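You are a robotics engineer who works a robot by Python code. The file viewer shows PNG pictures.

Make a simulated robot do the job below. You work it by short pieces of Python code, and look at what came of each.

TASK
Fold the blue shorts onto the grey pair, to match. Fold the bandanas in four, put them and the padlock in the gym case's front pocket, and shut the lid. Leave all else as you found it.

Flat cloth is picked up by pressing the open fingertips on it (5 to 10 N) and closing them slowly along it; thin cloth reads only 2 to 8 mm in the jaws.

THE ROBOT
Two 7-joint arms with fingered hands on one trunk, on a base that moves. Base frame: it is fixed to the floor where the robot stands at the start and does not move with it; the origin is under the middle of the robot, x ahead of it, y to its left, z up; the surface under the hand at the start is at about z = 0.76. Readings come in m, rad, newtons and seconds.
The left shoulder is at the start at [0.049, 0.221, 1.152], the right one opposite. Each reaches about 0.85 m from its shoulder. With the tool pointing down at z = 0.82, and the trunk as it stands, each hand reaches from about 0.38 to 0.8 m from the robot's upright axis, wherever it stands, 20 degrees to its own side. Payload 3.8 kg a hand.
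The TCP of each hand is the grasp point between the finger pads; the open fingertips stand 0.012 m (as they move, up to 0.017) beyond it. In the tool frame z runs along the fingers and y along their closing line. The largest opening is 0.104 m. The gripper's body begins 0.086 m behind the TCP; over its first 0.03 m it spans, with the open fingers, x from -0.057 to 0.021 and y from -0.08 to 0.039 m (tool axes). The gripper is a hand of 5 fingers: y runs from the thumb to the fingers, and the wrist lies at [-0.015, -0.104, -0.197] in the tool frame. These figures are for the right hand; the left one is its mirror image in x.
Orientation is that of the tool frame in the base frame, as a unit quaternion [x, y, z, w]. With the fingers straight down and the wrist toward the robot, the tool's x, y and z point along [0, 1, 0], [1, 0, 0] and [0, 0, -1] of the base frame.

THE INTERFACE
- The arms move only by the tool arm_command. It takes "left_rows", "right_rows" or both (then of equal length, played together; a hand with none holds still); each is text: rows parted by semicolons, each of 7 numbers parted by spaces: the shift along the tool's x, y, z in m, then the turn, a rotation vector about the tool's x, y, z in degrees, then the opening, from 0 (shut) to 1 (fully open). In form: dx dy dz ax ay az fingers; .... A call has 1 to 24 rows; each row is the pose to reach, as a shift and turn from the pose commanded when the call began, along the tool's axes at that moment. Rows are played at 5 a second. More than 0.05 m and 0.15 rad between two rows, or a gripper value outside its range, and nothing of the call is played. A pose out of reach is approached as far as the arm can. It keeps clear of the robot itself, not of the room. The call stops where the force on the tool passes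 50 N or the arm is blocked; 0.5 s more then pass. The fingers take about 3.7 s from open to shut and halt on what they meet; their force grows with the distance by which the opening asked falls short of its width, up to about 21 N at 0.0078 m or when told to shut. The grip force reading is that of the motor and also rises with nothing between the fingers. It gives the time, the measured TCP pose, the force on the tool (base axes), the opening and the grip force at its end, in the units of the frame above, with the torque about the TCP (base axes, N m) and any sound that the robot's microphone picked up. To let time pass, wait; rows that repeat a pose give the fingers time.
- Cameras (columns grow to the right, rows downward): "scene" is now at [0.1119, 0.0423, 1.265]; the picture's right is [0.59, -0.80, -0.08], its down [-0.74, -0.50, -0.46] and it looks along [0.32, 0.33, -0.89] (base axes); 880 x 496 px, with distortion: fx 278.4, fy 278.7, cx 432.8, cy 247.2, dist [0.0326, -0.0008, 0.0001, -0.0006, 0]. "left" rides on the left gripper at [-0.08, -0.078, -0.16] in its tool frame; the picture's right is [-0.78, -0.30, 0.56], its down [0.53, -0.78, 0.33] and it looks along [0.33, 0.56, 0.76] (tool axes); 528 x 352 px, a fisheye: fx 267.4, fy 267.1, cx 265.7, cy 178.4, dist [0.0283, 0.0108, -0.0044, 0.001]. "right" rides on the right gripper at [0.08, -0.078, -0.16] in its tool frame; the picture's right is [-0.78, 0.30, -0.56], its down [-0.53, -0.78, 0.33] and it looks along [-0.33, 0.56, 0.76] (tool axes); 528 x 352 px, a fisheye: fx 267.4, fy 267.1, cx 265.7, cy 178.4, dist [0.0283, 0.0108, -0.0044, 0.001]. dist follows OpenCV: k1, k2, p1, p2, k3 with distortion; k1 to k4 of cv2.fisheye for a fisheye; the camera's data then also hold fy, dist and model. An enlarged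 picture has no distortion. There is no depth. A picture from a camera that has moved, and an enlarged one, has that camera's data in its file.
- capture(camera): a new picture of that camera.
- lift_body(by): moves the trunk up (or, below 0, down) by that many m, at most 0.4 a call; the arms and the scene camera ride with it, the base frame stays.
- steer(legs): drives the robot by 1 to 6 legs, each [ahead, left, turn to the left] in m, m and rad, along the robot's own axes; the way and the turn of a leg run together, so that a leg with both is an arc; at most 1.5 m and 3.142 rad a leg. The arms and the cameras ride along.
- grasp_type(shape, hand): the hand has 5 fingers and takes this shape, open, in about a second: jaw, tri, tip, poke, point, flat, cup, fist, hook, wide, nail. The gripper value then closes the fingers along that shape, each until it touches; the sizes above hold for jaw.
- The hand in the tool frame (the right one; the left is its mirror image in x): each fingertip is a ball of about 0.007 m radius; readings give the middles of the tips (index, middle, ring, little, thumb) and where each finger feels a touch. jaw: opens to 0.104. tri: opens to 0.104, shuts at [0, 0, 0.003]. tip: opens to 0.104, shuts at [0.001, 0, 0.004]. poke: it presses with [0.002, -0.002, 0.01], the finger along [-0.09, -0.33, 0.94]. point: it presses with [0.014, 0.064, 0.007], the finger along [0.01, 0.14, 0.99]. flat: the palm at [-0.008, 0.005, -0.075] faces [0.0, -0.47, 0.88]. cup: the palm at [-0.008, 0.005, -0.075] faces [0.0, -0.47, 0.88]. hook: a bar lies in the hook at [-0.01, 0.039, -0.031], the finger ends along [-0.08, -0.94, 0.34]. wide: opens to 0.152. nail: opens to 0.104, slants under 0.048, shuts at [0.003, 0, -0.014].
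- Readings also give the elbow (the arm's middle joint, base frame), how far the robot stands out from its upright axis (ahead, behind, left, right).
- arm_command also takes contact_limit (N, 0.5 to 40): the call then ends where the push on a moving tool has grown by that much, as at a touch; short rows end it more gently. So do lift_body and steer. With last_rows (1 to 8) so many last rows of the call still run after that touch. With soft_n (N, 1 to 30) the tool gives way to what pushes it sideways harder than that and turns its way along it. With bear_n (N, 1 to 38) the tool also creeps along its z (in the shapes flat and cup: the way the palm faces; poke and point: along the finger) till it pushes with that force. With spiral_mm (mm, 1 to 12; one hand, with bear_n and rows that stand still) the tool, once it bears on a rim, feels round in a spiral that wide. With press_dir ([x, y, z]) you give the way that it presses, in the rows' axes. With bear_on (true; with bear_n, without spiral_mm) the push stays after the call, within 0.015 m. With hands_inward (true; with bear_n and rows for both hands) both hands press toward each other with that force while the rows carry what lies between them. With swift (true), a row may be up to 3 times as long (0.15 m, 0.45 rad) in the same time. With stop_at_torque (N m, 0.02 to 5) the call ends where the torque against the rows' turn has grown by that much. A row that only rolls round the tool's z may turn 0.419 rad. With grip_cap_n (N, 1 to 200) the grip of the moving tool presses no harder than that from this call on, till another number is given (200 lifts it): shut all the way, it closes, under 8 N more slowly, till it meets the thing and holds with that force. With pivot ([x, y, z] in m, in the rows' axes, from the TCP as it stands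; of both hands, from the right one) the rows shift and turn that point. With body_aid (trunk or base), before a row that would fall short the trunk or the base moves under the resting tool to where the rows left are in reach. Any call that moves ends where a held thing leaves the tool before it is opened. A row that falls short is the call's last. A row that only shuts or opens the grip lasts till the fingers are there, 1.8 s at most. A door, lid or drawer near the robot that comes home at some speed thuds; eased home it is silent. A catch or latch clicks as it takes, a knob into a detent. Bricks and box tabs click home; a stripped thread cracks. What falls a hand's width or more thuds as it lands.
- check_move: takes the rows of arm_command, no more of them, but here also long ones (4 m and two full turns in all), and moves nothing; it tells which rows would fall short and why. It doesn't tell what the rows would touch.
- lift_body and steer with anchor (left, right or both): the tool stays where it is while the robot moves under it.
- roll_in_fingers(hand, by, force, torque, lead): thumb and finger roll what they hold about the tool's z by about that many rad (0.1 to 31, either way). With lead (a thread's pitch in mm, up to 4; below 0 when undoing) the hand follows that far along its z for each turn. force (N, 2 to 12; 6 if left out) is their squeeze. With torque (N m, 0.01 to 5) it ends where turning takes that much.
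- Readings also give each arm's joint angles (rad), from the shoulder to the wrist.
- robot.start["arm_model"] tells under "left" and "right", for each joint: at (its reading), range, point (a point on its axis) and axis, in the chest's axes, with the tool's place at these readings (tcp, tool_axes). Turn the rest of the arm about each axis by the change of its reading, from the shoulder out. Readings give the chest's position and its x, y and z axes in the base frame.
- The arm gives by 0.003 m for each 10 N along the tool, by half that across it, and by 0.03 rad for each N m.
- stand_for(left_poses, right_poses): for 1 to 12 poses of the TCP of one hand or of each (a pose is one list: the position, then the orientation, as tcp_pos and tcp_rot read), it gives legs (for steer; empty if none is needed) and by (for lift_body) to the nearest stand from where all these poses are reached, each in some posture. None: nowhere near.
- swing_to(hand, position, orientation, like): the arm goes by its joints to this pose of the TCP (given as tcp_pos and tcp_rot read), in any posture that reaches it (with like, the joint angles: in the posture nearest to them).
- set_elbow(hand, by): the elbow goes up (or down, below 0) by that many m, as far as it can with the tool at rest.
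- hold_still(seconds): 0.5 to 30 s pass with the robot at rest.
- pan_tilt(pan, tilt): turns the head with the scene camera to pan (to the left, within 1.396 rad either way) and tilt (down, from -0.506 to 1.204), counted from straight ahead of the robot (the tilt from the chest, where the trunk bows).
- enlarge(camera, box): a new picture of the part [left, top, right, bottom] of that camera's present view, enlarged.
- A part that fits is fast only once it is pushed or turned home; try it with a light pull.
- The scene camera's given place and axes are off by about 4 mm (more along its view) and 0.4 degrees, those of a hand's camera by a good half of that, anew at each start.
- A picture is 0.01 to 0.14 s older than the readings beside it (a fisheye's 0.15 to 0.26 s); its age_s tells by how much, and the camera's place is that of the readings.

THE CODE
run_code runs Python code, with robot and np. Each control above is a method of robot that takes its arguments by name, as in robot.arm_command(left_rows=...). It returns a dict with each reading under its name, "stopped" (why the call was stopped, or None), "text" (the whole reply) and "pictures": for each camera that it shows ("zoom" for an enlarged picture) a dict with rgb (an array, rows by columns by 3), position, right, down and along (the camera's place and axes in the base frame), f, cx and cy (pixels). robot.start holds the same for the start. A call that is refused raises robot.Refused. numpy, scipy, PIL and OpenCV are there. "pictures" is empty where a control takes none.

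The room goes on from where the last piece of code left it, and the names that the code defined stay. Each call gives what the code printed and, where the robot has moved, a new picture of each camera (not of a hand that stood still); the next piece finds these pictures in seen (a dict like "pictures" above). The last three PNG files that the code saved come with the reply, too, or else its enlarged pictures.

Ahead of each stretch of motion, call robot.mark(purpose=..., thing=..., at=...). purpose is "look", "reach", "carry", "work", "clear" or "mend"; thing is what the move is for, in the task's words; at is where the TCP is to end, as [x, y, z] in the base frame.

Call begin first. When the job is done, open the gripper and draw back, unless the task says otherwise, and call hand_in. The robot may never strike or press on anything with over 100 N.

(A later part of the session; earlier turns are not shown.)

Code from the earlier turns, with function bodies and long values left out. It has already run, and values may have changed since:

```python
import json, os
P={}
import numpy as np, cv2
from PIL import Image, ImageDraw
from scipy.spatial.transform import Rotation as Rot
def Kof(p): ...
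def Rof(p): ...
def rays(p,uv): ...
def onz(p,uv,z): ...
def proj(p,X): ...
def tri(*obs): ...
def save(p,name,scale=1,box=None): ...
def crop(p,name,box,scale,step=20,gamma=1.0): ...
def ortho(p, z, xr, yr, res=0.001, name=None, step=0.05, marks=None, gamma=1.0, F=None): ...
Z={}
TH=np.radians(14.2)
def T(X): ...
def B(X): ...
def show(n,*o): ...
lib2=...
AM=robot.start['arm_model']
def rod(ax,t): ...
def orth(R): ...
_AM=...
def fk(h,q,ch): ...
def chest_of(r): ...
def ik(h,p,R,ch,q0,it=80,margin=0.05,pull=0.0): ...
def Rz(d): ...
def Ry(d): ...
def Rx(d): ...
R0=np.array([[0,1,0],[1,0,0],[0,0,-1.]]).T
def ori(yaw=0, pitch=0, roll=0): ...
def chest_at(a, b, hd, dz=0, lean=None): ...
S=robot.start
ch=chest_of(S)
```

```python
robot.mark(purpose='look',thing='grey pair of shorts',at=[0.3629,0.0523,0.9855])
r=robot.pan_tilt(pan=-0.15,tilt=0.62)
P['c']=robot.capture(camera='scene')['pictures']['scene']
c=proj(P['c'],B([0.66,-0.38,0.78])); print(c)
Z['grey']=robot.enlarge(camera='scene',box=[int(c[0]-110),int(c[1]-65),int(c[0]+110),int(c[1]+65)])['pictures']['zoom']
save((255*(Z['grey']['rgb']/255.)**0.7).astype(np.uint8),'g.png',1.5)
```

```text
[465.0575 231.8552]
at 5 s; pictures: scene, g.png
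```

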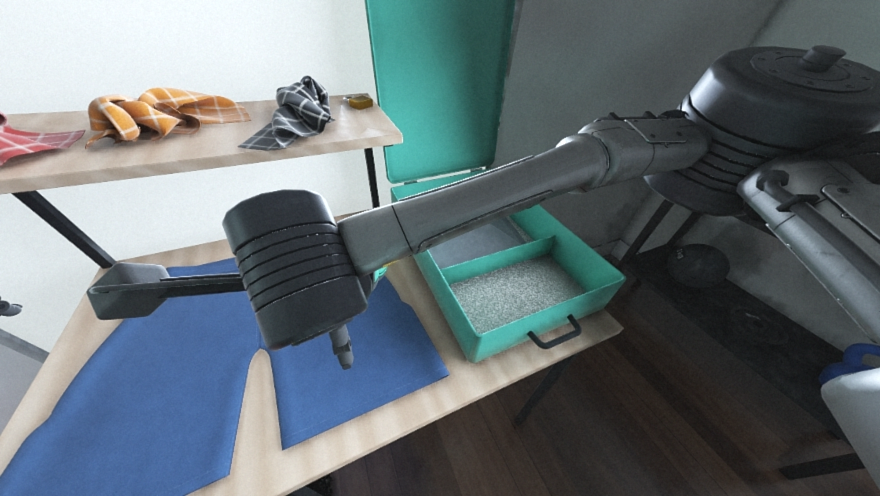

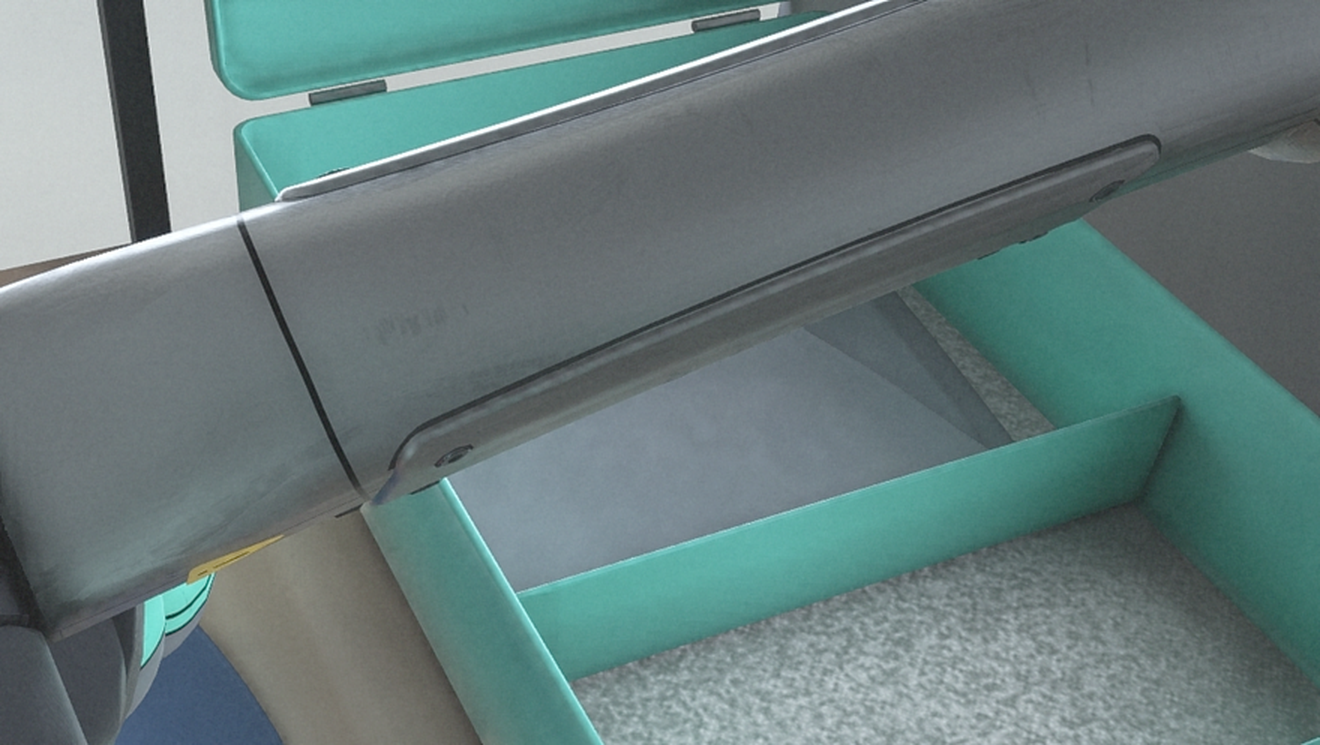

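```python
ims=[]
for k in ['s','a','b']:
    ortho(P[k],0.78,(0.3,0.9),(-0.6,-0.15),0.001,'t.png',step=0.05,F=B,gamma=0.7); ims.append(np.array(Image.open('t.png')))
save(np.hstack(ims),'g1.png')
os.remove('t.png')
z=Z['lid']; crop(z,'g2.png',(300,370,620,497),4,gamma=0.6)
```

```text
at 5 s; pictures: g1.png, g2.png
```

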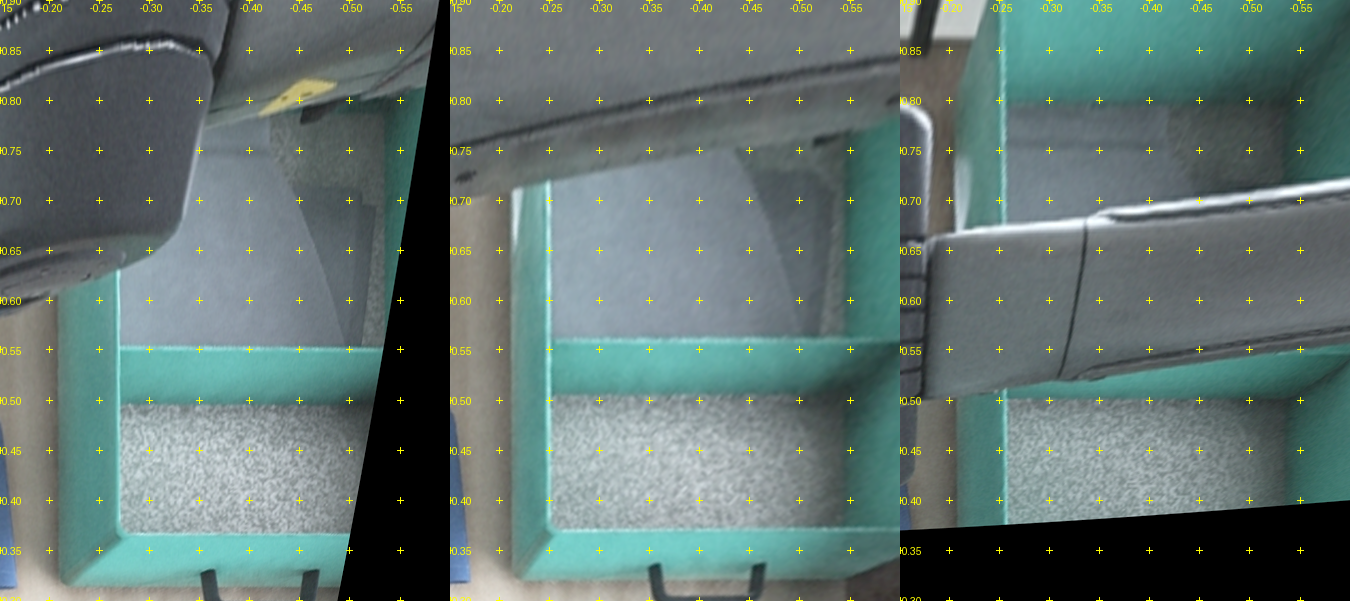

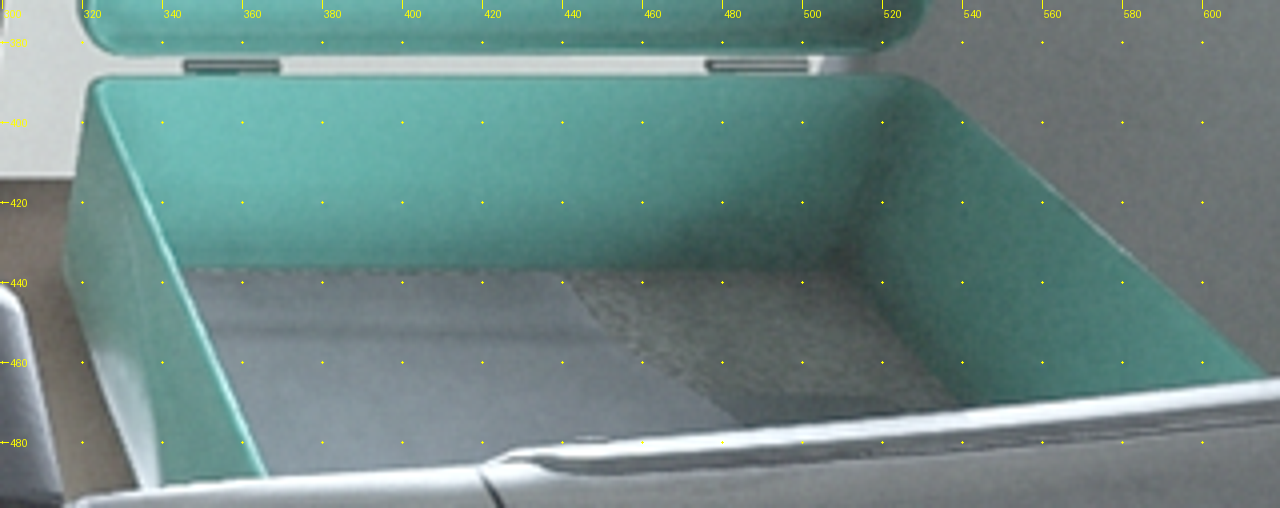

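```python
lib3 = r'''
def seg(a,b,n): return np.linspace(a,b,n)
def hand_spheres(h,p,R):
    s=1 if h=='right' else -1
    L=[([-0.015*s,-0.1044,-0.1972],0.058),([-0.015*s,-0.071,-0.153],0.05),([-0.015*s,-0.04,-0.11],0.045),([-0.017*s,0.0,-0.075],0.045),([-0.017*s,0.01,-0.04],0.035),([0.08*s,-0.078,-0.16],0.03),([0.04*s,-0.078,-0.16],0.02)]
    return np.array([p+R@np.array(c) for c,_ in L]),np.array([r for _,r in L])
def boxd(C,lo,hi):
    d=np.maximum(np.maximum(np.array(lo)-C,C-np.array(hi)),0); return np.linalg.norm(d,axis=-1)
BOXES={'shelf':([0.625,-0.195,1.073],[0.89,0.49,1.092]),'brL':([0.66,0.455,1.053],[0.89,0.485,1.073]),'brR':([0.66,-0.19,1.053],[0.89,-0.16,1.073]),
 'postL':([0.865,0.455,0.76],[0.89,0.485,1.073]),'postR':([0.865,-0.19,0.76],[0.89,-0.16,1.073]),
 'caseL':([0.32,-0.218,0.76],[0.80,-0.21,0.88]),'caseR':([0.32,-0.545,0.76],[0.80,-0.537,0.88]),'caseF':([0.32,-0.545,0.76],[0.328,-0.21,0.88]),'caseB':([0.795,-0.545,0.76],[0.805,-0.21,0.88]),
 'div':([0.50,-0.545,0.76],[0.506,-0.21,0.84]),'lid':([0.80,-0.545,0.89],[0.9,-0.21,1.4]),'table':([0.265,-0.555,0.73],[0.89,0.49,0.76])}
def env_clear(C,r,skip=()):
    Ct=T(C); best=(9,None)
    for k,(lo,hi) in BOXES.items():
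        if k in skip: continue
        d=(boxd(Ct,lo,hi)-r).min()
        if d<best[0]: best=(d,k)
    return best
def arm_spheres(h,q,ch):
    p,R,pts,_=fk(h,q,ch); C,r=hand_spheres(h,p,R)
    U=seg(pts[1],pts[3],6); F=seg(pts[3],pts[5],8)[1:-1]
    return np.vstack([U,F,C]),np.r_[np.full(6,0.058),np.full(6,0.042),r]
def geo(h,p,R,ch,n=24):
    # elbow candidates by plain geometry
    s=1 if h=='right' else -1
    Sh=ch[0]+ch[1]@np.array([0.0398,-0.221*s,0]); W=p+R@np.array([-0.015*s,-0.1044,-0.1972]); d=np.linalg.norm(W-Sh)
    l1,l2=0.2935,0.3294
    if d>0.615 or d<0.21: return d,[]
    u=(W-Sh)/d; x=(l1*l1-l2*l2+d*d)/(2*d); rr=np.sqrt(l1*l1-x*x)
    dn=np.array([0,0,-1.])+u*u[2]; dn/=np.linalg.norm(dn); out=np.cross(u,dn)*(-s); hx=R@np.array([0,0.6018,0.7986])
    res=[]
    for sw in np.radians(np.arange(0,125,15)):
        E=Sh+u*x+rr*(np.cos(sw)*dn+np.sin(sw)*out)
        q6=np.arccos(np.clip((W-E)@hx/l2,-1,1))
        if q6>1.85: continue
        C,r=hand_spheres(h,p,R)
        res.append((sw,np.vstack([seg(Sh,E,6),seg(E,W,8)[1:-1],C]),np.r_[np.full(6,0.058),np.full(6,0.042),r],q6))
    return d,res
def torso_clear(C,r,ch):
    c=(C[3:]-ch[0])@ch[1]
    return (boxd(c,[-0.1,-0.13,-0.5],[0.12,0.13,0.3])-r[3:]).min()
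def pair_score(pl,Rl,pr,Rr,ch):
    dl,L=geo('left',pl,Rl,ch); dr,Rr_=geo('right',pr,Rr,ch)
    if not L or not Rr_: return -max(dl,dr)+0.3,None
    def f(c): return min(env_clear(c[1],c[2],('table',))[0]+0.02,torso_clear(c[1],c[2],ch))
    L=[(f(c),c) for c in L[2::2] or L]; Rr_=[(f(c),c) for c in Rr_[2::2] or Rr_]
    best=(-9,None)
    for fl,cl in L:
        for fr,cr in Rr_:
            dd=(np.linalg.norm(cl[1][:,None]-cr[1][None],axis=2)-cl[2][:,None]-cr[2][None]).min()
            s=min(fl,fr,dd,(0.62-max(dl,dr))*2)
            if s>best[0]: best=(s,(round(fl,3),round(fr,3),round(dd,3),round(dl,3),round(dr,3),round(np.degrees(cl[0])),round(np.degrees(cr[0]))))
    return best
'''
open('lib3.py','w').write(lib3); exec(lib3)
print(np.cross([1,0,0],[0,0,-1])*1)
import itertools,time
t=time.time()
W0=B([0.785,0.32,0.77]); H0=B([0.35,0.44,0.77]); W1=B([0.785,-0.03,0.785]); H1=B([0.35,-0.15,0.785])
for name,(Wp,Hp,pit) in {'start':(W0,H0,0),'end':(W1,H1,20)}.items():
  for asg in ['Lw','Rw']:
    out=[]
    for a0,b0,hd in itertools.product([-0.05,0.0,0.05],np.arange(-0.3,0.61,0.1),[-45,-30,-15] if asg=='Lw' else [15,30,45]):
        ch_=chest_at(a0,b0,hd)
        for yw,yh in itertools.product([0],[0,90] if asg=='Lw' else [0,-90]):
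            if asg=='Lw': s=pair_score(Wp,ori(yw,pit),Hp,ori(yh),ch_)
            else: s=pair_score(Hp,ori(yh),Wp,ori(yw,pit),ch_)
            out.append((round(s[0],3),a0,round(b0,2),hd,yw,yh,s[1]))
    out.sort(key=lambda x:-x[0]); print(name,asg)
    for o in out[:6]: print('  ',o[:6],[float(x) for x in o[6]] if o[6] else None)
print(time.time()-t)
```

```text
[0 1 0]
start Lw
   (np.float64(0.068), 0.05, np.float64(0.4), -30, 0, 90) [0.068, 0.068, 0.123, 0.56, 0.45, 60.0, 90.0]
   (np.float64(0.067), 0.05, np.float64(0.5), -45, 0, 90) [0.068, 0.067, 0.084, 0.554, 0.473, 30.0, 90.0]
   (np.float64(0.062), 0.05, np.float64(0.3), -15, 0, 90) [0.068, 0.062, 0.076, 0.579, 0.455, 60.0, 90.0]
   (np.float64(0.052), 0.0, np.float64(0.5), -45, 0, 0) [0.068, 0.054, 0.056, 0.594, 0.426, 30.0, 90.0]
   (np.float64(0.051), 0.0, np.float64(0.5), -45, 0, 90) [0.068, 0.051, 0.081, 0.594, 0.519, 30.0, 90.0]
   (np.float64(0.035), 0.0, np.float64(0.4), -30, 0, 0) [0.068, 0.035, 0.058, 0.603, 0.435, 60.0, 60.0]
start Rw
   (np.float64(0.068), -0.05, np.float64(0.3), 45, 0, 0) [0.069, 0.068, 0.119, 0.456, 0.582, 90.0, 30.0]
   (np.float64(0.068), 0.0, np.float64(0.2), 45, 0, 0) [0.103, 0.068, 0.193, 0.414, 0.568, 60.0, 30.0]
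   (np.float64(0.068), 0.0, np.float64(0.2), 45, 0, -90) [0.081, 0.068, 0.23, 0.541, 0.568, 75.0, 30.0]
   (np.float64(0.068), 0.0, np.float64(0.3), 30, 0, 0) [0.076, 0.068, 0.148, 0.368, 0.583, 30.0, 30.0]
   (np.float64(0.068), 0.0, np.float64(0.3), 30, 0, -90) [0.1, 0.068, 0.208, 0.47, 0.583, 60.0, 30.0]
   (np.float64(0.068), 0.0, np.float64(0.3), 45, 0, 0) [0.078, 0.068, 0.135, 0.411, 0.537, 60.0, 30.0]
end Lw
   (np.float64(0.018), -0.05, np.float64(-0.3), -15, 0, 0) [0.094, 0.018, 0.047, 0.609, 0.501, 90.0, 90.0]
   (np.float64(0.018), -0.05, np.float64(-0.2), -30, 0, 0) [0.094, 0.018, 0.069, 0.558, 0.472, 60.0, 60.0]
   (np.float64(0.018), -0.05, np.float64(-0.2), -15, 0, 0) [0.094, 0.018, 0.026, 0.603, 0.435, 30.0, 30.0]
   (np.float64(0.018), -0.05, np.float64(-0.1), -45, 0, 0) [0.094, 0.018, 0.061, 0.525, 0.466, 30.0, 60.0]
   (np.float64(0.018), -0.05, np.float64(-0.1), -30, 0, 0) [0.094, 0.018, 0.081, 0.564, 0.427, 30.0, 30.0]
   (np.float64(0.018), -0.05, np.float64(0.0), -45, 0, 0) [0.094, 0.018, 0.126, 0.541, 0.449, 30.0, 30.0]
end Rw
   (np.float64(0.052), 0.05, np.float64(-0.3), 45, 0, 0) [0.052, 0.067, 0.122, 0.359, 0.574, 30.0, 60.0]
   (np.float64(0.051), 0.0, np.float64(-0.2), 45, 0, 0) [0.051, 0.062, 0.063, 0.423, 0.552, 90.0, 60.0]
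   (np.float64(0.041), -0.05, np.float64(-0.2), 45, 0, 0) [0.041, 0.101, 0.074, 0.467, 0.592, 90.0, 90.0]
   (np.float64(0.035), -0.05, np.float64(-0.1), 30, 0, -90) [0.035, 0.091, 0.041, 0.536, 0.6, 90.0, 60.0]
   (np.float64(0.035), 0.0, np.float64(-0.2), 45, 0, -90) [0.035, 0.062, 0.097, 0.515, 0.552, 60.0, 60.0]
   (np.float64(0.035), 0.0, np.float64(-0.1), 30, 0, -90) [0.035, 0.068, 0.073, 0.491, 0.558, 60.0, 60.0]
0.8072812557220459
at 5 s; pictures: none, as the robot has not moved
```

```python
show('leg RF foot',(P['a'],(461,388)),(P['s'],(611,404)),(P['c'],(518,423)))
print(T(onz(P['a'],(461,388),0)),T(onz(P['s'],(611,404),0)),T(onz(P['c'],(518,423),0)))
print('s leg?',T(onz(P['s'],(438,337),0)), T(onz(P['c'],(318,490),0)))
for z in (0.2,0.3,0.4):
    print(z,onz(P['r0'],[(55,297),(30,325),(120,303),(185,335),(72,336)],z))
crop(P['s'],'c1.png',(320,240,660,496),3.5,gamma=0.6)
Z['rb']=robot.enlarge(camera='right',box=[0,230,260,352])['pictures']['zoom']; save(Z['rb'],'c2.png',1.5)
```

```text
leg RF foot base [ 0.4533 -0.4693 -0.0977] T [ 0.3244 -0.5661 -0.0977] [0.0078, 0.0087, 0.0053]
[ 0.3161 -0.5361  0.    ] [ 0.3015 -0.5245  0.    ] [ 0.3134 -0.5251  0.    ]
s leg? [0.2821 0.1667 0.    ] [0.4164 0.2331 0.    ]
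0.2 [[ 0.1524  0.2377  0.2   ]
 [ 0.0305  0.2715  0.2   ]
 [ 0.2378  0.0426  0.2   ]
 [ 0.2268 -0.2054  0.2   ]
 [ 0.0668  0.1383  0.2   ]]
0.3 [[ 0.1665  0.2265  0.3   ]
 [ 0.0574  0.2567  0.3   ]
 [ 0.2428  0.052   0.3   ]
 [ 0.233  -0.1698  0.3   ]
 [ 0.0899  0.1376  0.3   ]]
0.4 [[ 0.1805  0.2153  0.4   ]
 [ 0.0843  0.2419  0.4   ]
 [ 0.2477  0.0614  0.4   ]
 [ 0.2391 -0.1342  0.4   ]
 [ 0.1129  0.1369  0.4   ]]
at 5 s; pictures: c1.png, c2.png
```

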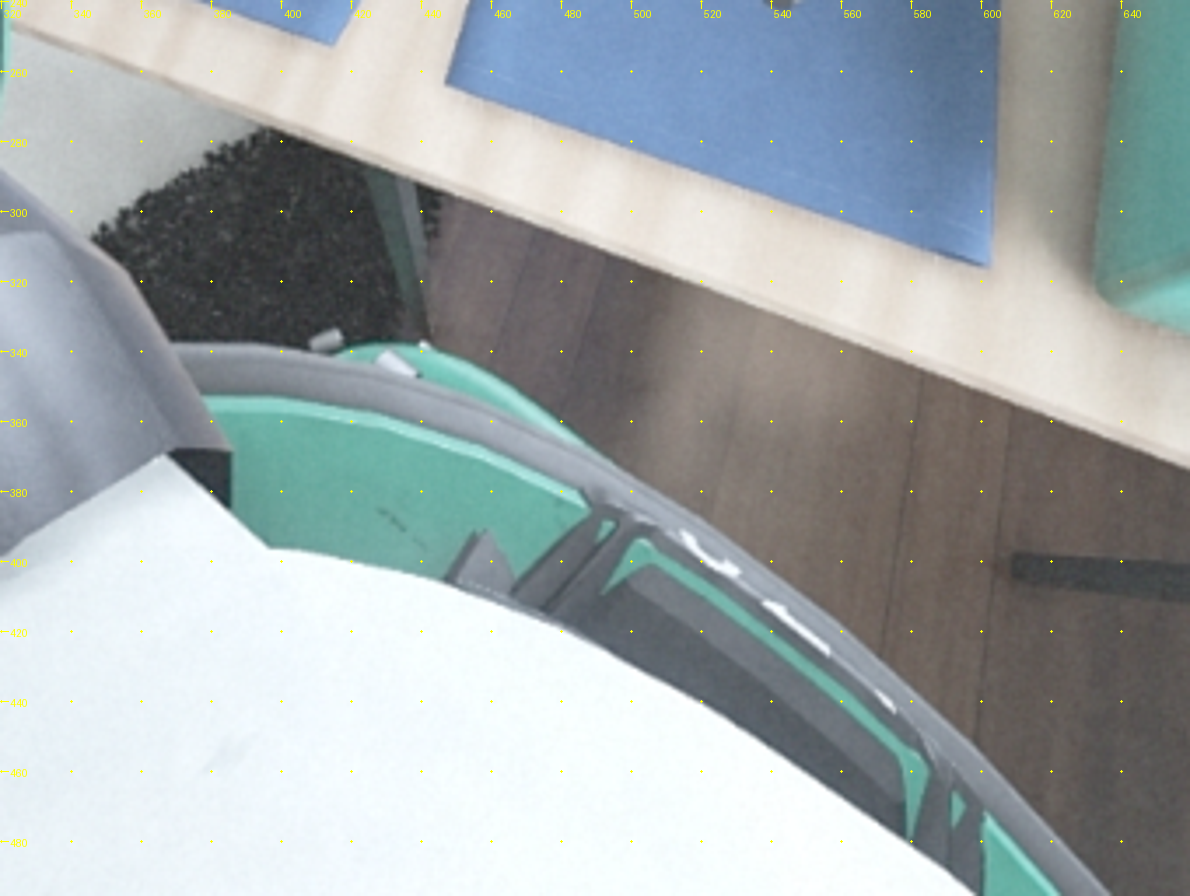

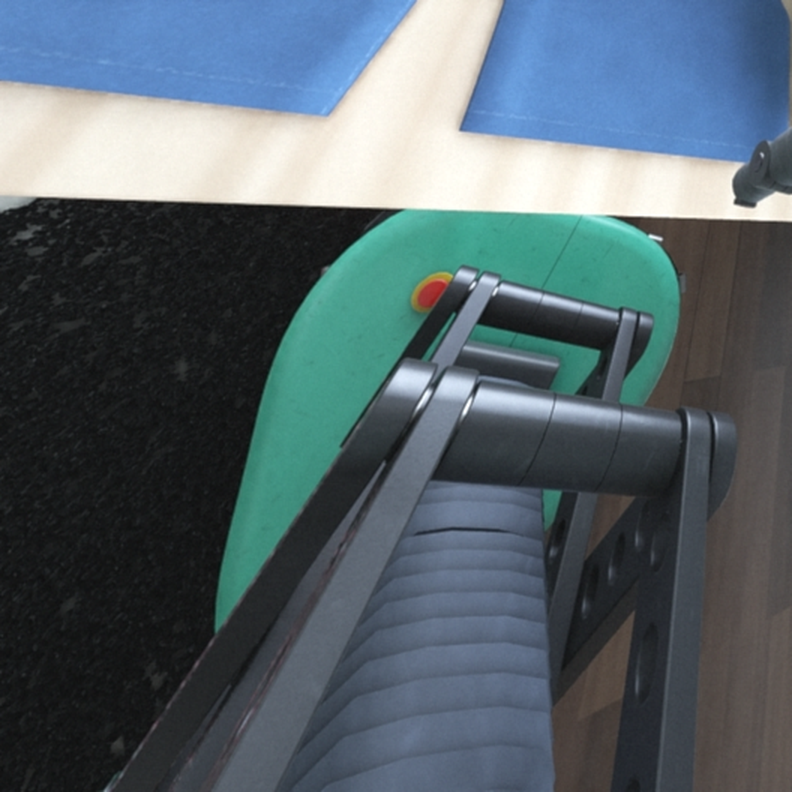

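```python
Z['w']=robot.enlarge(camera='left',box=[220,80,320,180])['pictures']['zoom']
Z['h']=robot.enlarge(camera='right',box=[0,200,100,290])['pictures']['zoom']
Z['w2']=robot.enlarge(camera='right',box=[180,20,280,120])['pictures']['zoom']
save(np.hstack([Z['w']['rgb'],Z['h']['rgb'],Z['w2']['rgb']]),'c1.png')
```

```text
at 5 s; pictures: c1.png
```

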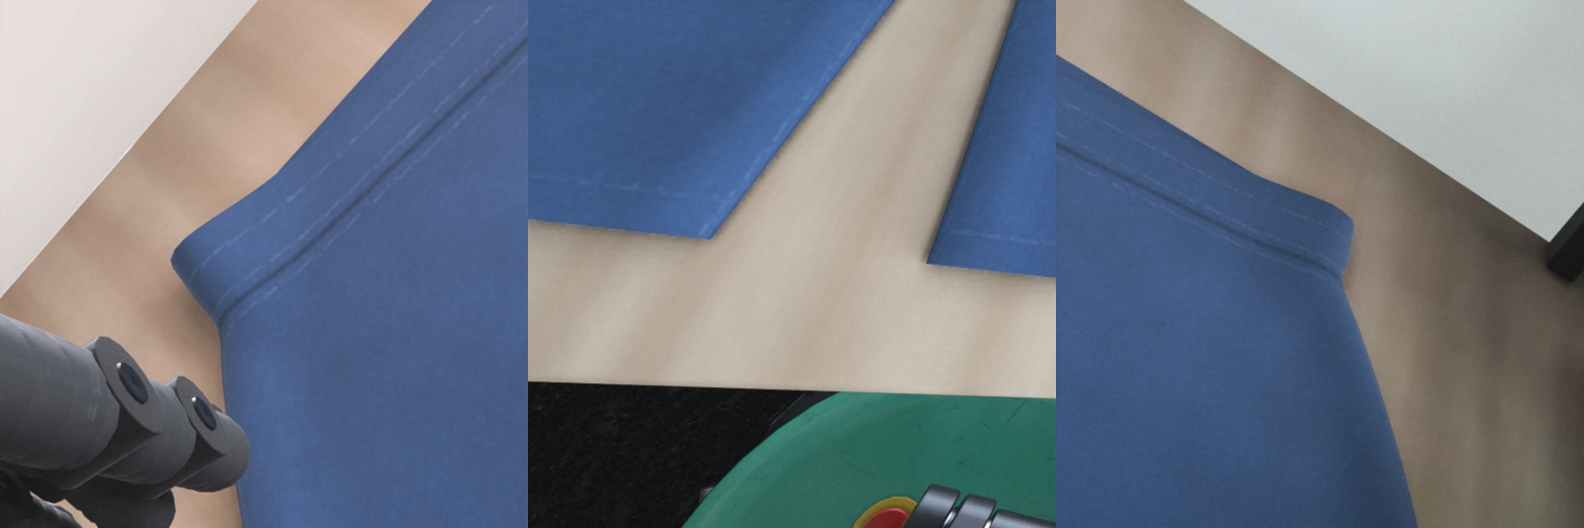

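```python
CL=0.146
def oW(pit,rol): return Rz(np.degrees(TH))@Rx(rol)@Ry(-pit)@Rz(90)@R0
def oH(rol,pit=0): return Rz(np.degrees(TH))@Rx(rol)@Ry(-pit)@Rz(-90)@R0
res=[]
for a0,b0,hd,D in itertools.product([0.0,0.03],[0.1,0.15,0.2,0.25],[35,45,55],[0.26,0.3]):
    c0=chest_at(a0,b0,hd); c1=chest_at(a0,b0-D,hd)
    sc=[pair_score(B([0.35,0.445,0.77]),oH(0),B([0.785,0.325,0.77]),oW(20,0),c0),
        pair_score(B([0.35,CL+D/2,0.94]),oH(10),B([0.785,CL+D/2,0.86]),oW(35,25),c0),
        pair_score(B([0.35,CL-D/2,0.94]),oH(10),B([0.785,CL-D/2,0.86]),oW(35,25),c1),
        pair_score(B([0.35,-0.15,0.79]),oH(10),B([0.785,-0.03,0.79]),oW(30,10),c1)]
    res.append((min(s[0] for s in sc),a0,b0,hd,D,sc))
res.sort(key=lambda x:-x[0])
for o in res[:6]:
    print(np.round(o[:5],3))
    for s in o[5]: print('     ',round(s[0],3),[float(x) for x in s[1]] if s[1] else None)
```

```text
[ 0.022  0.     0.15  45.     0.3  ]
      0.034 [0.064, 0.075, 0.278, 0.559, 0.603, 45.0, 30.0]
      0.065 [0.07, 0.065, 0.181, 0.486, 0.533, 75.0, 30.0]
      0.045 [0.07, 0.045, 0.181, 0.486, 0.533, 75.0, 30.0]
      0.022 [0.022, 0.044, 0.057, 0.523, 0.557, 90.0, 30.0]
[ 0.022  0.03   0.1   45.     0.26 ]
      0.051 [0.09, 0.075, 0.278, 0.554, 0.595, 60.0, 30.0]
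      0.065 [0.087, 0.065, 0.206, 0.458, 0.513, 75.0, 30.0]
      0.045 [0.087, 0.045, 0.206, 0.458, 0.513, 75.0, 30.0]
      0.022 [0.022, 0.038, 0.07, 0.492, 0.532, 60.0, 30.0]
[ 0.022  0.03   0.1   45.     0.3  ]
      0.051 [0.09, 0.075, 0.278, 0.554, 0.595, 60.0, 30.0]
      0.065 [0.091, 0.065, 0.219, 0.461, 0.518, 75.0, 30.0]
      0.045 [0.091, 0.045, 0.219, 0.461, 0.518, 75.0, 30.0]
      0.022 [0.022, 0.042, 0.091, 0.485, 0.542, 60.0, 30.0]
[ 0.022  0.03   0.1   55.     0.3  ]
      0.058 [0.061, 0.075, 0.278, 0.591, 0.566, 75.0, 30.0]
      0.064 [0.064, 0.065, 0.196, 0.496, 0.493, 75.0, 30.0]
      0.045 [0.064, 0.045, 0.196, 0.496, 0.493, 75.0, 30.0]
      0.022 [0.022, 0.036, 0.078, 0.512, 0.517, 90.0, 30.0]
[ 0.022  0.03   0.15  35.     0.26 ]
      0.024 [0.118, 0.072, 0.278, 0.496, 0.608, 60.0, 30.0]
      0.065 [0.101, 0.065, 0.189, 0.42, 0.53, 75.0, 30.0]
      0.045 [0.101, 0.045, 0.189, 0.42, 0.53, 75.0, 30.0]
      0.022 [0.022, 0.042, 0.054, 0.481, 0.549, 60.0, 30.0]
[ 0.022  0.03   0.15  35.     0.3  ]
      0.024 [0.118, 0.072, 0.278, 0.496, 0.608, 60.0, 30.0]
      0.065 [0.106, 0.065, 0.203, 0.42, 0.534, 75.0, 30.0]
      0.045 [0.106, 0.045, 0.203, 0.42, 0.534, 75.0, 30.0]
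      0.022 [0.022, 0.044, 0.075, 0.468, 0.558, 60.0, 30.0]
at 5 s; pictures: none, as the robot has not moved
```

```python
robot.mark(purpose='look',thing='floor to the left, before driving',at=[0.3629,0.0523,0.9855])
r=robot.pan_tilt(pan=1.3,tilt=0.45)
P['d']=robot.capture(camera='scene')['pictures']['scene']
```

```text
at 7 s; pictures: scene
```

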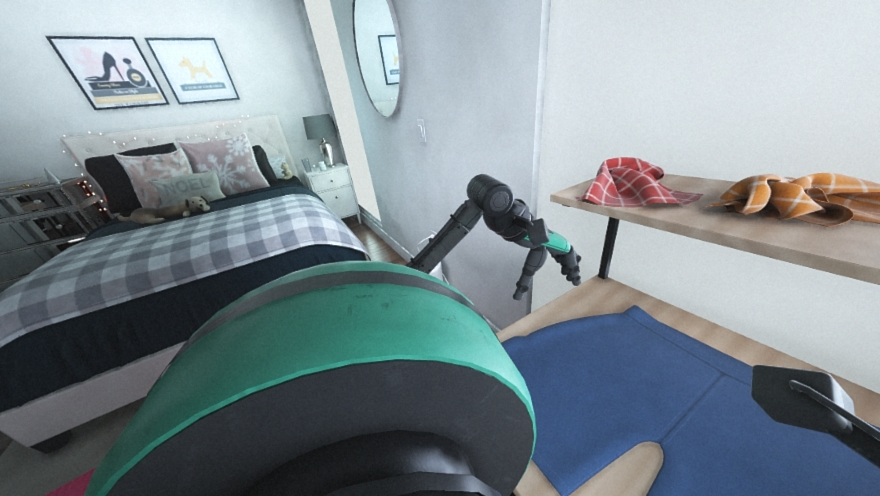

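```python
print(T(onz(P['d'],(50,445),0)))
lib4 = r'''
from scipy.spatial.transform import Slerp
ST={'r':None}
def upd(r):
    if r is not None and 'left_tcp_pos' in r: ST['r']=r
    return r
def pose(h):
    r=ST['r']; return np.array(r[h+'_tcp_pos'],float),Rot.from_quat(r[h+'_tcp_rot']).as_matrix()
def brief(r=None):
    r=r or ST['r']; 
    print('t',r['time'],'stopped:',r['stopped'])
    for h in ('left','right'):
        R=Rz(-np.degrees(TH))@Rot.from_quat(r[h+'_tcp_rot']).as_matrix()
        print(' ',h,'T',T(r[h+'_tcp_pos']),'z',R[:,2].round(2),'y',R[:,1].round(2),'F',T(r[h+'_wrist_force']).round(1),'open',r[h+'_opening'],'grip',r[h+'_finger_force'],'elbow',T(r[h+'_elbow']).round(2),'q',np.round(r[h+'_joint angles'],2))
    x,y,hd=r['robot x, y, heading']; print('  robot T',T([x,y,0])[:2].round(3),'hd',round(np.degrees(hd-TH),1),'chest z',r['chest position'][2],'lean',round(np.degrees(np.arcsin(-r['chest axes'][0][2])),1))
    known=('time','left_','right_','trunk','robot x','stands','chest','head')
    for l in r['text'].split('\n'):
        if not l.startswith(known) or 'touch' in l: print('  >',l)
def leg_to(a,b,hd):
    x,y,h0=ST['r']['robot x, y, heading']; tgt=B([a,b,0])[:2]; th=np.radians(hd)+TH-h0
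    c,s=np.cos(h0),np.sin(h0); d=np.array([[c,s],[-s,c]])@(tgt-[x,y])
    if abs(th)>1e-4:
        V=np.array([[np.sin(th),-(1-np.cos(th))],[1-np.cos(th),np.sin(th)]])/th; d=np.linalg.solve(V,d)
    return [round(float(d[0]),4),round(float(d[1]),4),round(float(th),4)]
def drive(a,b,hd,**k):
    r=upd(robot.steer(legs=[leg_to(a,b,hd)],**k)); return r
def look_at(X):
    r=ST['r']; ch=chest_of(r); head=ch[0]+ch[1]@np.array([0.08,0,0.17]); d=ch[1].T@(B(X)-head)
    pan=float(np.clip(np.arctan2(d[1],d[0]),-1.39,1.39)); tilt=float(np.clip(np.arctan2(-d[2],np.hypot(d[0],d[1])),-0.5,1.2))
    return upd(robot.pan_tilt(pan=round(pan,3),tilt=round(tilt,3)))
def cap(c='scene'): return robot.capture(camera=c)['pictures'][c]
def mark(purpose,thing,at): robot.mark(purpose=purpose,thing=thing,at=[round(float(v),3) for v in B(at)])
def dense(h,wps,blend=0.35,n=400):
    # wps: list of (table-frame pos or None, R or None, opening in m or None); corner-rounded dense path
    p,R=CMD.get(h) or pose(h); o=OP[h]; Ps=[p]; Rs=[R]; Os=[o]
    for w in wps:
        Ps.append(B(w[0]) if w[0] is not None else Ps[-1]); Rs.append(w[1] if w[1] is not None else Rs[-1]); Os.append(w[2] if len(w)>2 and w[2] is not None else Os[-1])
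    return np.array(Ps),Rs,np.array(Os)
OP={'left':0.104,'right':0.104}; CMD={}
def plan(left=None,right=None,v=0.04,w=0.13,smooth=0.12,nmin=2,ease=True,orate=0.0056):
    H={h:dense(h,x) for h,x in (('left',left),('right',right)) if x is not None}
    m=len(next(iter(H.values()))[0])-1
    assert all(len(x[0])-1==m for x in H.values())
    vs=np.broadcast_to(v,(m,))
    dur=[max(0.05,max(max(np.linalg.norm(x[0][i+1]-x[0][i])/vs[i],Rot.from_matrix(x[1][i].T@x[1][i+1]).magnitude()/w,abs(x[2][i+1]-x[2][i])/orate) for x in H.values())) for i in range(m)]
    tk=np.r_[0,np.cumsum(dur)]; tot=tk[-1]
    hw=min(1.5,tot*0.25) if ease else 0   # half width of the smoothing window, in rows
    N=max(nmin,int(np.ceil(tot+2*hw*0.75)))
    ts=np.linspace(-hw,tot+hw,N+1)[1:]
    off=np.linspace(-hw,hw,9) if hw>0 else np.array([0.]); wt=np.cos(np.linspace(-1,1,len(off))*1.2)**2 if hw>0 else np.array([1.]); wt=wt/wt.sum()
    out={}
    for h,(Ps,Rs,Os) in H.items():
        sl=Slerp(tk,Rot.from_matrix(np.array(Rs))); L=[]
        for t in ts:
            tt=np.clip(t+off,0,tot)
            L.append((np.array([np.interp(tt,tk,Ps[:,k])@wt for k in range(3)]),sl(tt).mean(weights=wt).as_matrix(),float(np.interp(tt,tk,Os)@wt)))
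        out[h]=L
    return out
def rows(h,L,start=None):
    p0,R0_=start or CMD.get(h) or pose(h); s=[]
    for p,R,o in L:
        d=R0_.T@(p-p0); a=np.degrees(Rot.from_matrix(R0_.T@R).as_rotvec())
        s.append('%.4f %.4f %.4f %.2f %.2f %.2f %.3f'%(*d,*a,np.clip(o/0.104,0,1)))
    return '; '.join(s)
def sim(pl,ch=None,verbose=True,q0=None,skip=('table',)):
    r=ST['r']; ch=ch or chest_of(r); q={h:np.array((q0 or {}).get(h,r[h+'_joint angles'])) for h in ('left','right')}; worst={}; 
    N=len(next(iter(pl.values())))
    for i in range(N):
        sp={}
        for h in q:
            e=0
            if h in pl: q[h],e=ik(h,pl[h][i][0],pl[h][i][1],ch,q[h])
            sp[h]=arm_spheres(h,q[h],ch)
            if h in pl:
                c=env_clear(*sp[h],skip)
                for k,val in ((h+' env',(round(c[0],3),c[1],i)),(h+' err',(-round(e,4),i)),(h+' torso',(round(torso_clear(*sp[h],ch),3),i))):
                    if k not in worst or val[0]<worst[k][0]: worst[k]=val
        dd=(np.linalg.norm(sp['left'][0][:,None]-sp['right'][0][None],axis=2)-sp['left'][1][:,None]-sp['right'][1][None]).min()
        if 'arms' not in worst or dd<worst['arms'][0]: worst['arms']=(round(dd,3),i)
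    if verbose: print(N,'rows',{k:tuple(float(x) if not isinstance(x,str) else x for x in v) for k,v in worst.items()},{h:q[h].round(2) for h in pl})
    return q
def check(pl):
    N=len(next(iter(pl.values()))); idx=np.unique(np.round(np.linspace(0,N-1,min(N,24))).astype(int))
    t=robot.check_move(**{h+'_rows':rows(h,[L[i] for i in idx]) for h,L in pl.items()})['text']
    t='\n'.join(l for l in t.split('\n') if 'fingertips at the last' not in l); print('check:',t); return t.strip()=='every row is in reach' or ('short' not in t and 'in reach' in t)
def run(pl,quiet=False,**k):
    N=len(next(iter(pl.values()))); nch=int(np.ceil(N/24)); cuts=np.round(np.linspace(0,N,nch+1)).astype(int)
    for i0,i1 in zip(cuts[:-1],cuts[1:]):
        r=upd(robot.arm_command(**{h+'_rows':rows(h,L[i0:i1]) for h,L in pl.items()},**k))
        for h,L in pl.items():
            OP[h]=L[i1-1][2]; CMD.pop(h,None)
        if r['stopped']: break
        if any(np.linalg.norm(pose(h)[0]-L[i1-1][0])>0.02 for h,L in pl.items()) and 'bear_n' not in k:
            print('OFF TARGET'); break
    if not quiet: brief(r)
    return r
def go(left=None,right=None,chk=True,kw={},**k):
    pl=plan(left,right,**k)
    if chk and not check(pl): print('NOT RUN'); return None
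    return run(pl,**kw)
'''
open('lib4.py','w').write(lib4); exec(lib4)
upd(r)
print(leg_to(0.02,0.14,45))
mark('reach','blue shorts',[0.785,0.325,0.8])
r=drive(0.02,0.14,45); brief()
r=look_at([0.56,0.2,0.76])
```

```text
[-1.3012  1.8601  0.    ]
[0.062, 0.1348, 1.0282]
t 11.6 stopped: stopped in leg 1: the robot was blocked (base on something outside, ahead, 0.12 m up); the commanded pose is now the measured one
  left T [0.4761 0.3824 0.9816] z [ 0.    0.01 -1.  ] y [ 0.99 -0.17 -0.  ] F [ 0.   0.1 -0.1] open 0.1037 grip 0.0 elbow [0.11 0.44 0.98] q [-0.24  0.84  0.92  2.21  1.15 -1.61  0.01]
  right T [ 0.4054 -0.0183  0.9851] z [ 0.  0. -1.] y [ 0.99 -0.16  0.  ] F [ 0.  -0.2  0. ] open 0.1037 grip 0.0 elbow [ 0.32 -0.34  1.21] q [ 1.9   0.31 -1.61  2.21 -2.02  1.68 -1.26]
  robot T [ 0.036 -0.018] hd -9.3 chest z 1.1574 lean 7.8
  > hardest press of base, trunk or arm so far: 66 N
  > stops so far: 1
  > stopped in leg 1: the robot was blocked (base on something outside, ahead, 0.12 m up); the commanded pose is now the measured one
at 13 s; hardest press of base, trunk or arm so far: 66 N; pictures: scene, right, left
```

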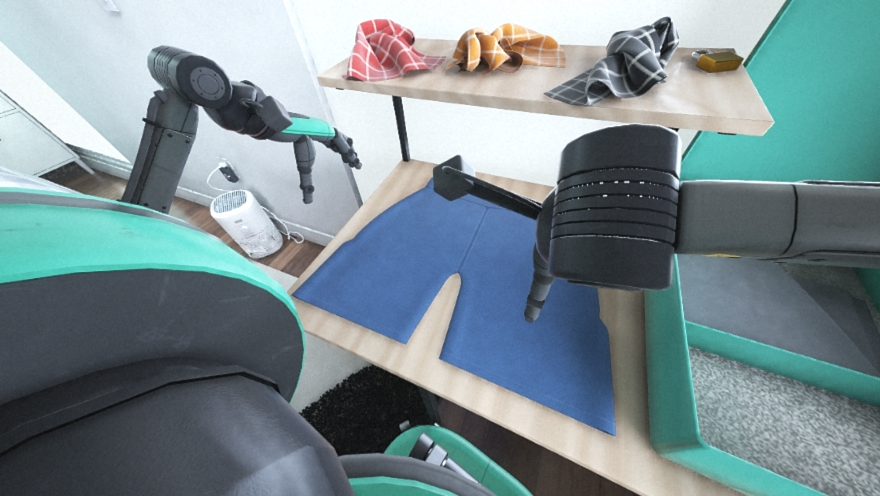

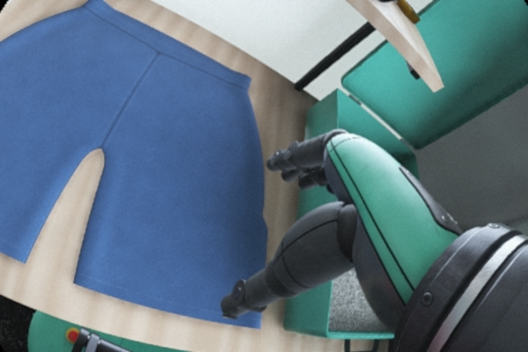

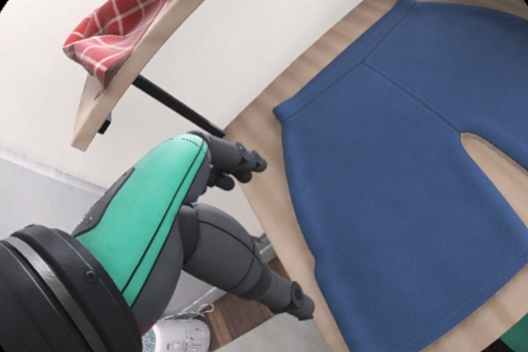

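```python
print(ST['r']['text'])
P['e']=cap(); P['er']=cap('right'); P['el']=cap('left')
Z['leg']=robot.enlarge(camera='scene',box=[330,350,560,496])['pictures']['zoom']
Z['rb2']=robot.enlarge(camera='right',box=[0,230,260,352])['pictures']['zoom']
Z['lb2']=robot.enlarge(camera='left',box=[180,200,400,352])['pictures']['zoom']
def gam(p,g=0.6): return (255*(p['rgb']/255.)**g).astype(np.uint8)
save(gam(Z['leg']),'c1.png'); save(gam(Z['rb2']),'c2.png',1.5); save(gam(Z['lb2']),'c3.png',1.5)
```

```text
time: 13.1
left_tcp_pos: [0.3672, 0.4874, 0.9818]
left_tcp_rot: [0.679, 0.734, 0.002, -0.003]
left_wrist_force: [0.2, 0.2, -0.1]
left_moment: [-0.02, 0.02, -0.02]
left_opening: 0.1037
left_finger_force: 0.0
left_shape: jaw
left_fingertips: [[-0.0064, 0.0582, 0.0035], [0.0111, 0.0594, 0.0045], [0.028, 0.0593, 0.0005], [0.0433, 0.0569, -0.019], [-0.0004, -0.0584, 0.0026]]
left_joint angles: [-0.236, 0.84, 0.915, 2.211, 1.15, -1.614, 0.012]
left_elbow: [0.0031, 0.4502, 0.9801]
right_tcp_pos: [0.397, 0.0815, 0.9852]
right_tcp_rot: [0.677, 0.736, 0.001, -0.001]
right_wrist_force: [0.1, -0.2, 0.1]
right_moment: [0.03, 0.02, 0.01]
right_opening: 0.1037
right_finger_force: 0.0
right_shape: jaw
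right_fingertips: [[0.0054, 0.0579, 0.0031], [-0.0117, 0.0584, 0.0045], [-0.0281, 0.0588, -0.0007], [-0.0435, 0.0569, -0.0191], [-0.0006, -0.0587, 0.0022]]
right_joint angles: [1.904, 0.312, -1.607, 2.206, -2.019, 1.681, -1.262]
right_elbow: [0.393, -0.256, 1.2079]
trunk travel left (down, up): [-0.23, 0.226]
robot x, y, heading: [0.0397, -0.0086, 0.085]
stands out: [0.44, 0.37, 0.52, 0.35]
chest position: [0.0494, -0.0014, 1.1574]
chest axes: [[0.9873, 0.083, -0.1351], [-0.0838, 0.9965, -0.0001], [0.1346, 0.0114, 0.9908]]
head pan, tilt: [0.592, 0.757]
hardest press of base, trunk or arm so far: 66 N
stops so far: 1
at 13 s; hardest press of base, trunk or arm so far: 66 N; pictures: c1.png, c2.png, c3.png
```

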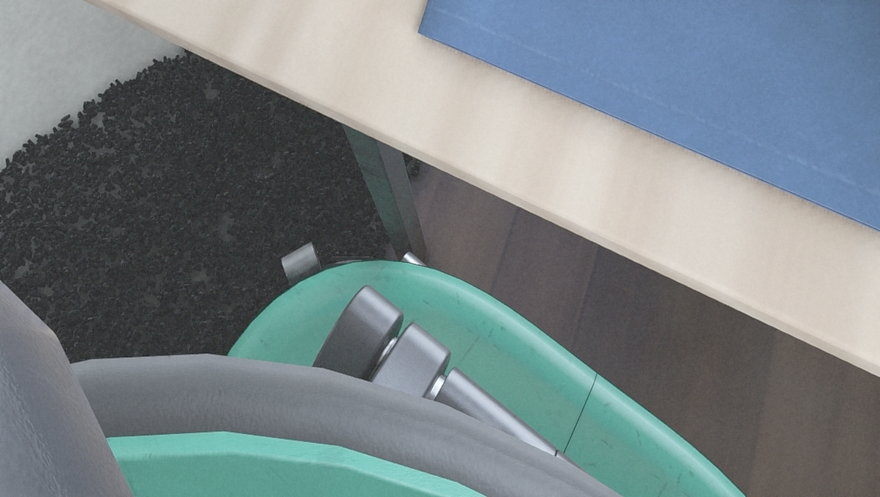

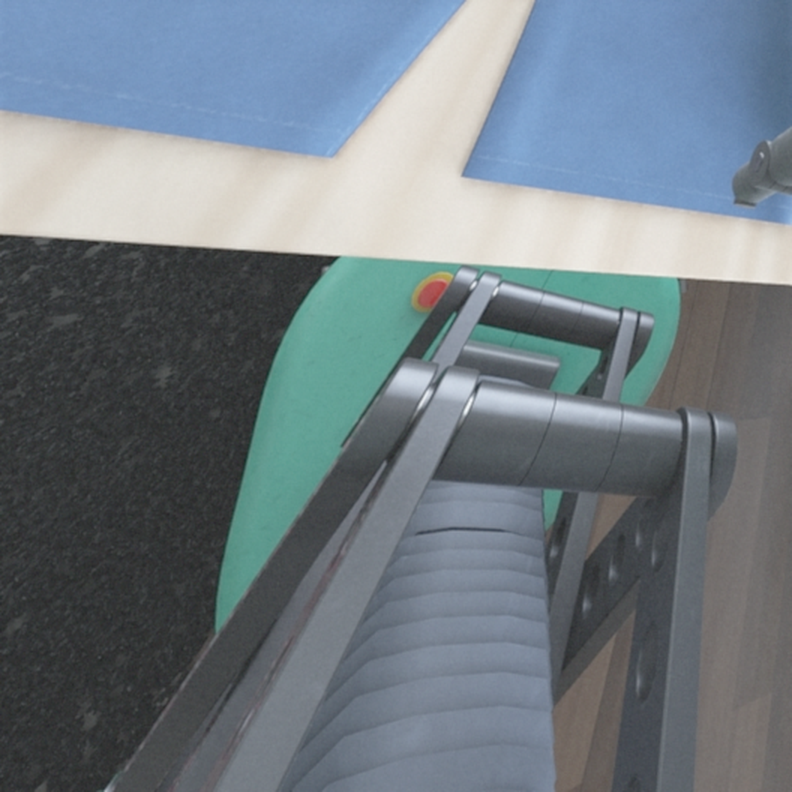

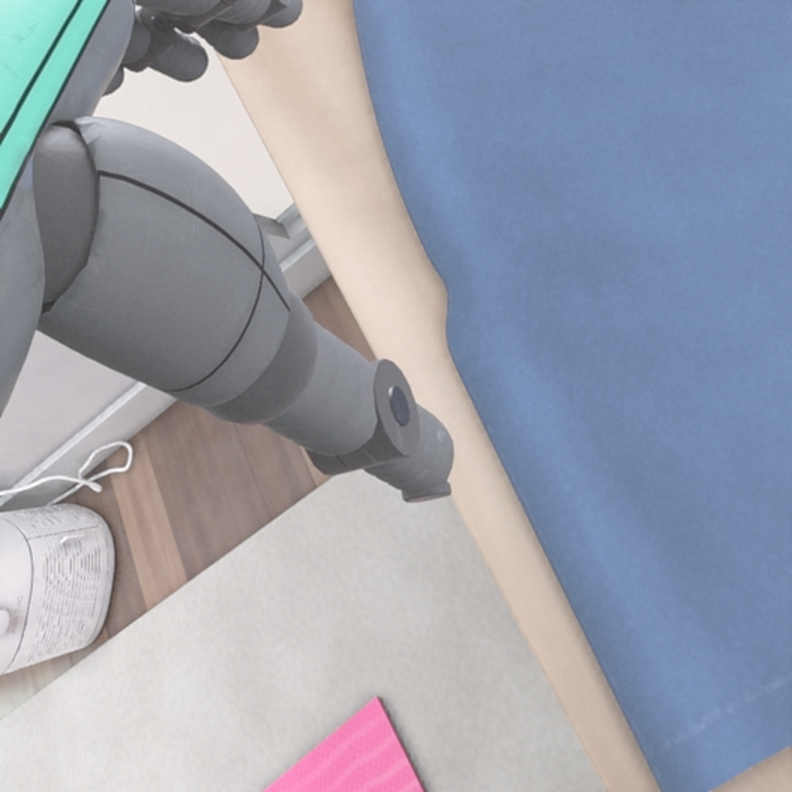

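```python
def vline(obs):
    A=[];b=[]
    for p,uvs in obs:
        for v in rays(p,uvs):
            n=np.array([-v[1],v[0]]); n/=np.linalg.norm(n); A.append(n); b.append(n@np.array(p['position'])[:2])
    return np.array(A),np.array(b)
for p,uvs in [(Z['leg'],[(343,126),(392,245)]),(Z['leg'],[(378,142),(411,250)]),(Z['leg'],[(402,153),(427,255)]),(P['s'],[(424.5,288),(437,331)]),(P['s'],[(438,292),(443,336)]),(P['c'],[(308,482),(320,492)])]:
    o=T(p['position']); 
    for v in T(rays(p,uvs)):
        print('  at a=0.295:',(o+v*(0.295-o[0])/v[0]).round(3),' a=0.32:',(o+v*(0.32-o[0])/v[0]).round(3))
# right leg for comparison
crop(P['a'],'c1.png',(440,290,540,400),7,gamma=0.5,step=10)
def toRob(X,r=None):
    x,y,h=(r or ST['r'])['robot x, y, heading']; X=np.array(X)-[x,y,0]; return X@Rz(np.degrees(h))
Zr=dict(Z['rb2'])
print('knuckle', toRob(tri((Z['leg'],(365,290)),(Zr,(466/1.5,268/1.5)))[0]),tri((Z['leg'],(365,290)),(Zr,(466/1.5,268/1.5)))[1])
X,e=tri((Z['leg'],(295,255)),(Zr,(327/1.5,272/1.5))); print('sensor',toRob(X),e)
for z in (0.15,0.25,0.3):
    print(z); print(toRob(onz(Z['leg'],[(228,355),(270,300),(320,270),(370,260),(430,268),(500,305),(600,372),(740,490)],z)).round(3)[:,:2].T)
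    print(toRob(onz(Z['rb'],np.array([(217,620),(235,500),(270,370),(320,285),(400,210),(600,215),(660,240),(680,290),(665,380)])/1.5,z),S).round(3)[:,:2].T)
```

```text
at a=0.295: [0.295 0.168 0.573]  a=0.32: [0.32  0.199 0.431]
  at a=0.295: [0.295 0.173 0.106]  a=0.32: [ 0.32   0.205 -0.13 ]
  at a=0.295: [0.295 0.142 0.575]  a=0.32: [0.32  0.168 0.433]
  at a=0.295: [0.295 0.149 0.141]  a=0.32: [ 0.32   0.176 -0.088]
  at a=0.295: [0.295 0.124 0.577]  a=0.32: [0.32  0.147 0.435]
  at a=0.295: [0.295 0.13  0.163]  a=0.32: [ 0.32   0.153 -0.062]
  at a=0.295: [0.295 0.164 0.625]  a=0.32: [0.32  0.185 0.534]
  at a=0.295: [0.295 0.172 0.062]  a=0.32: [ 0.32   0.195 -0.109]
  at a=0.295: [0.295 0.128 0.633]  a=0.32: [0.32  0.144 0.543]
  at a=0.295: [ 0.295  0.149 -0.007]  a=0.32: [ 0.32   0.168 -0.187]
  at a=0.295: [0.295 0.107 0.646]  a=0.32: [0.32  0.132 0.543]
  at a=0.295: [0.295 0.111 0.542]  a=0.32: [0.32  0.137 0.423]
knuckle [0.1683 0.143  0.5834] [0.0195, 0.0195]
sensor [0.1475 0.2211 0.5435] [0.0071, 0.0071]
0.15
[[ 0.061  0.118  0.164  0.198  0.225  0.236  0.241  0.233]
 [ 0.304  0.298  0.271  0.235  0.181  0.109  0.007 -0.128]]
[[-0.263 -0.171 -0.054  0.041  0.151  0.234  0.226  0.154  0.012]
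 [ 0.129  0.192  0.256  0.276  0.254 -0.054 -0.198 -0.287 -0.327]]
0.25
[[ 0.067  0.119  0.161  0.192  0.216  0.226  0.231  0.223]
 [ 0.282  0.276  0.252  0.219  0.17   0.104  0.011 -0.112]]
[[-0.208 -0.125 -0.02   0.065  0.165  0.239  0.232  0.167  0.04 ]
 [ 0.129  0.186  0.244  0.262  0.242 -0.035 -0.165 -0.245 -0.281]]
0.3
[[ 0.07   0.119  0.159  0.189  0.212  0.221  0.226  0.219]
 [ 0.271  0.265  0.242  0.211  0.164  0.102  0.013 -0.104]]
[[-0.18  -0.102 -0.002  0.078  0.172  0.242  0.236  0.174  0.054]
 [ 0.129  0.183  0.237  0.254  0.236 -0.026 -0.149 -0.224 -0.258]]
at 13 s; hardest press of base, trunk or arm so far: 66 N; pictures: c1.png
```

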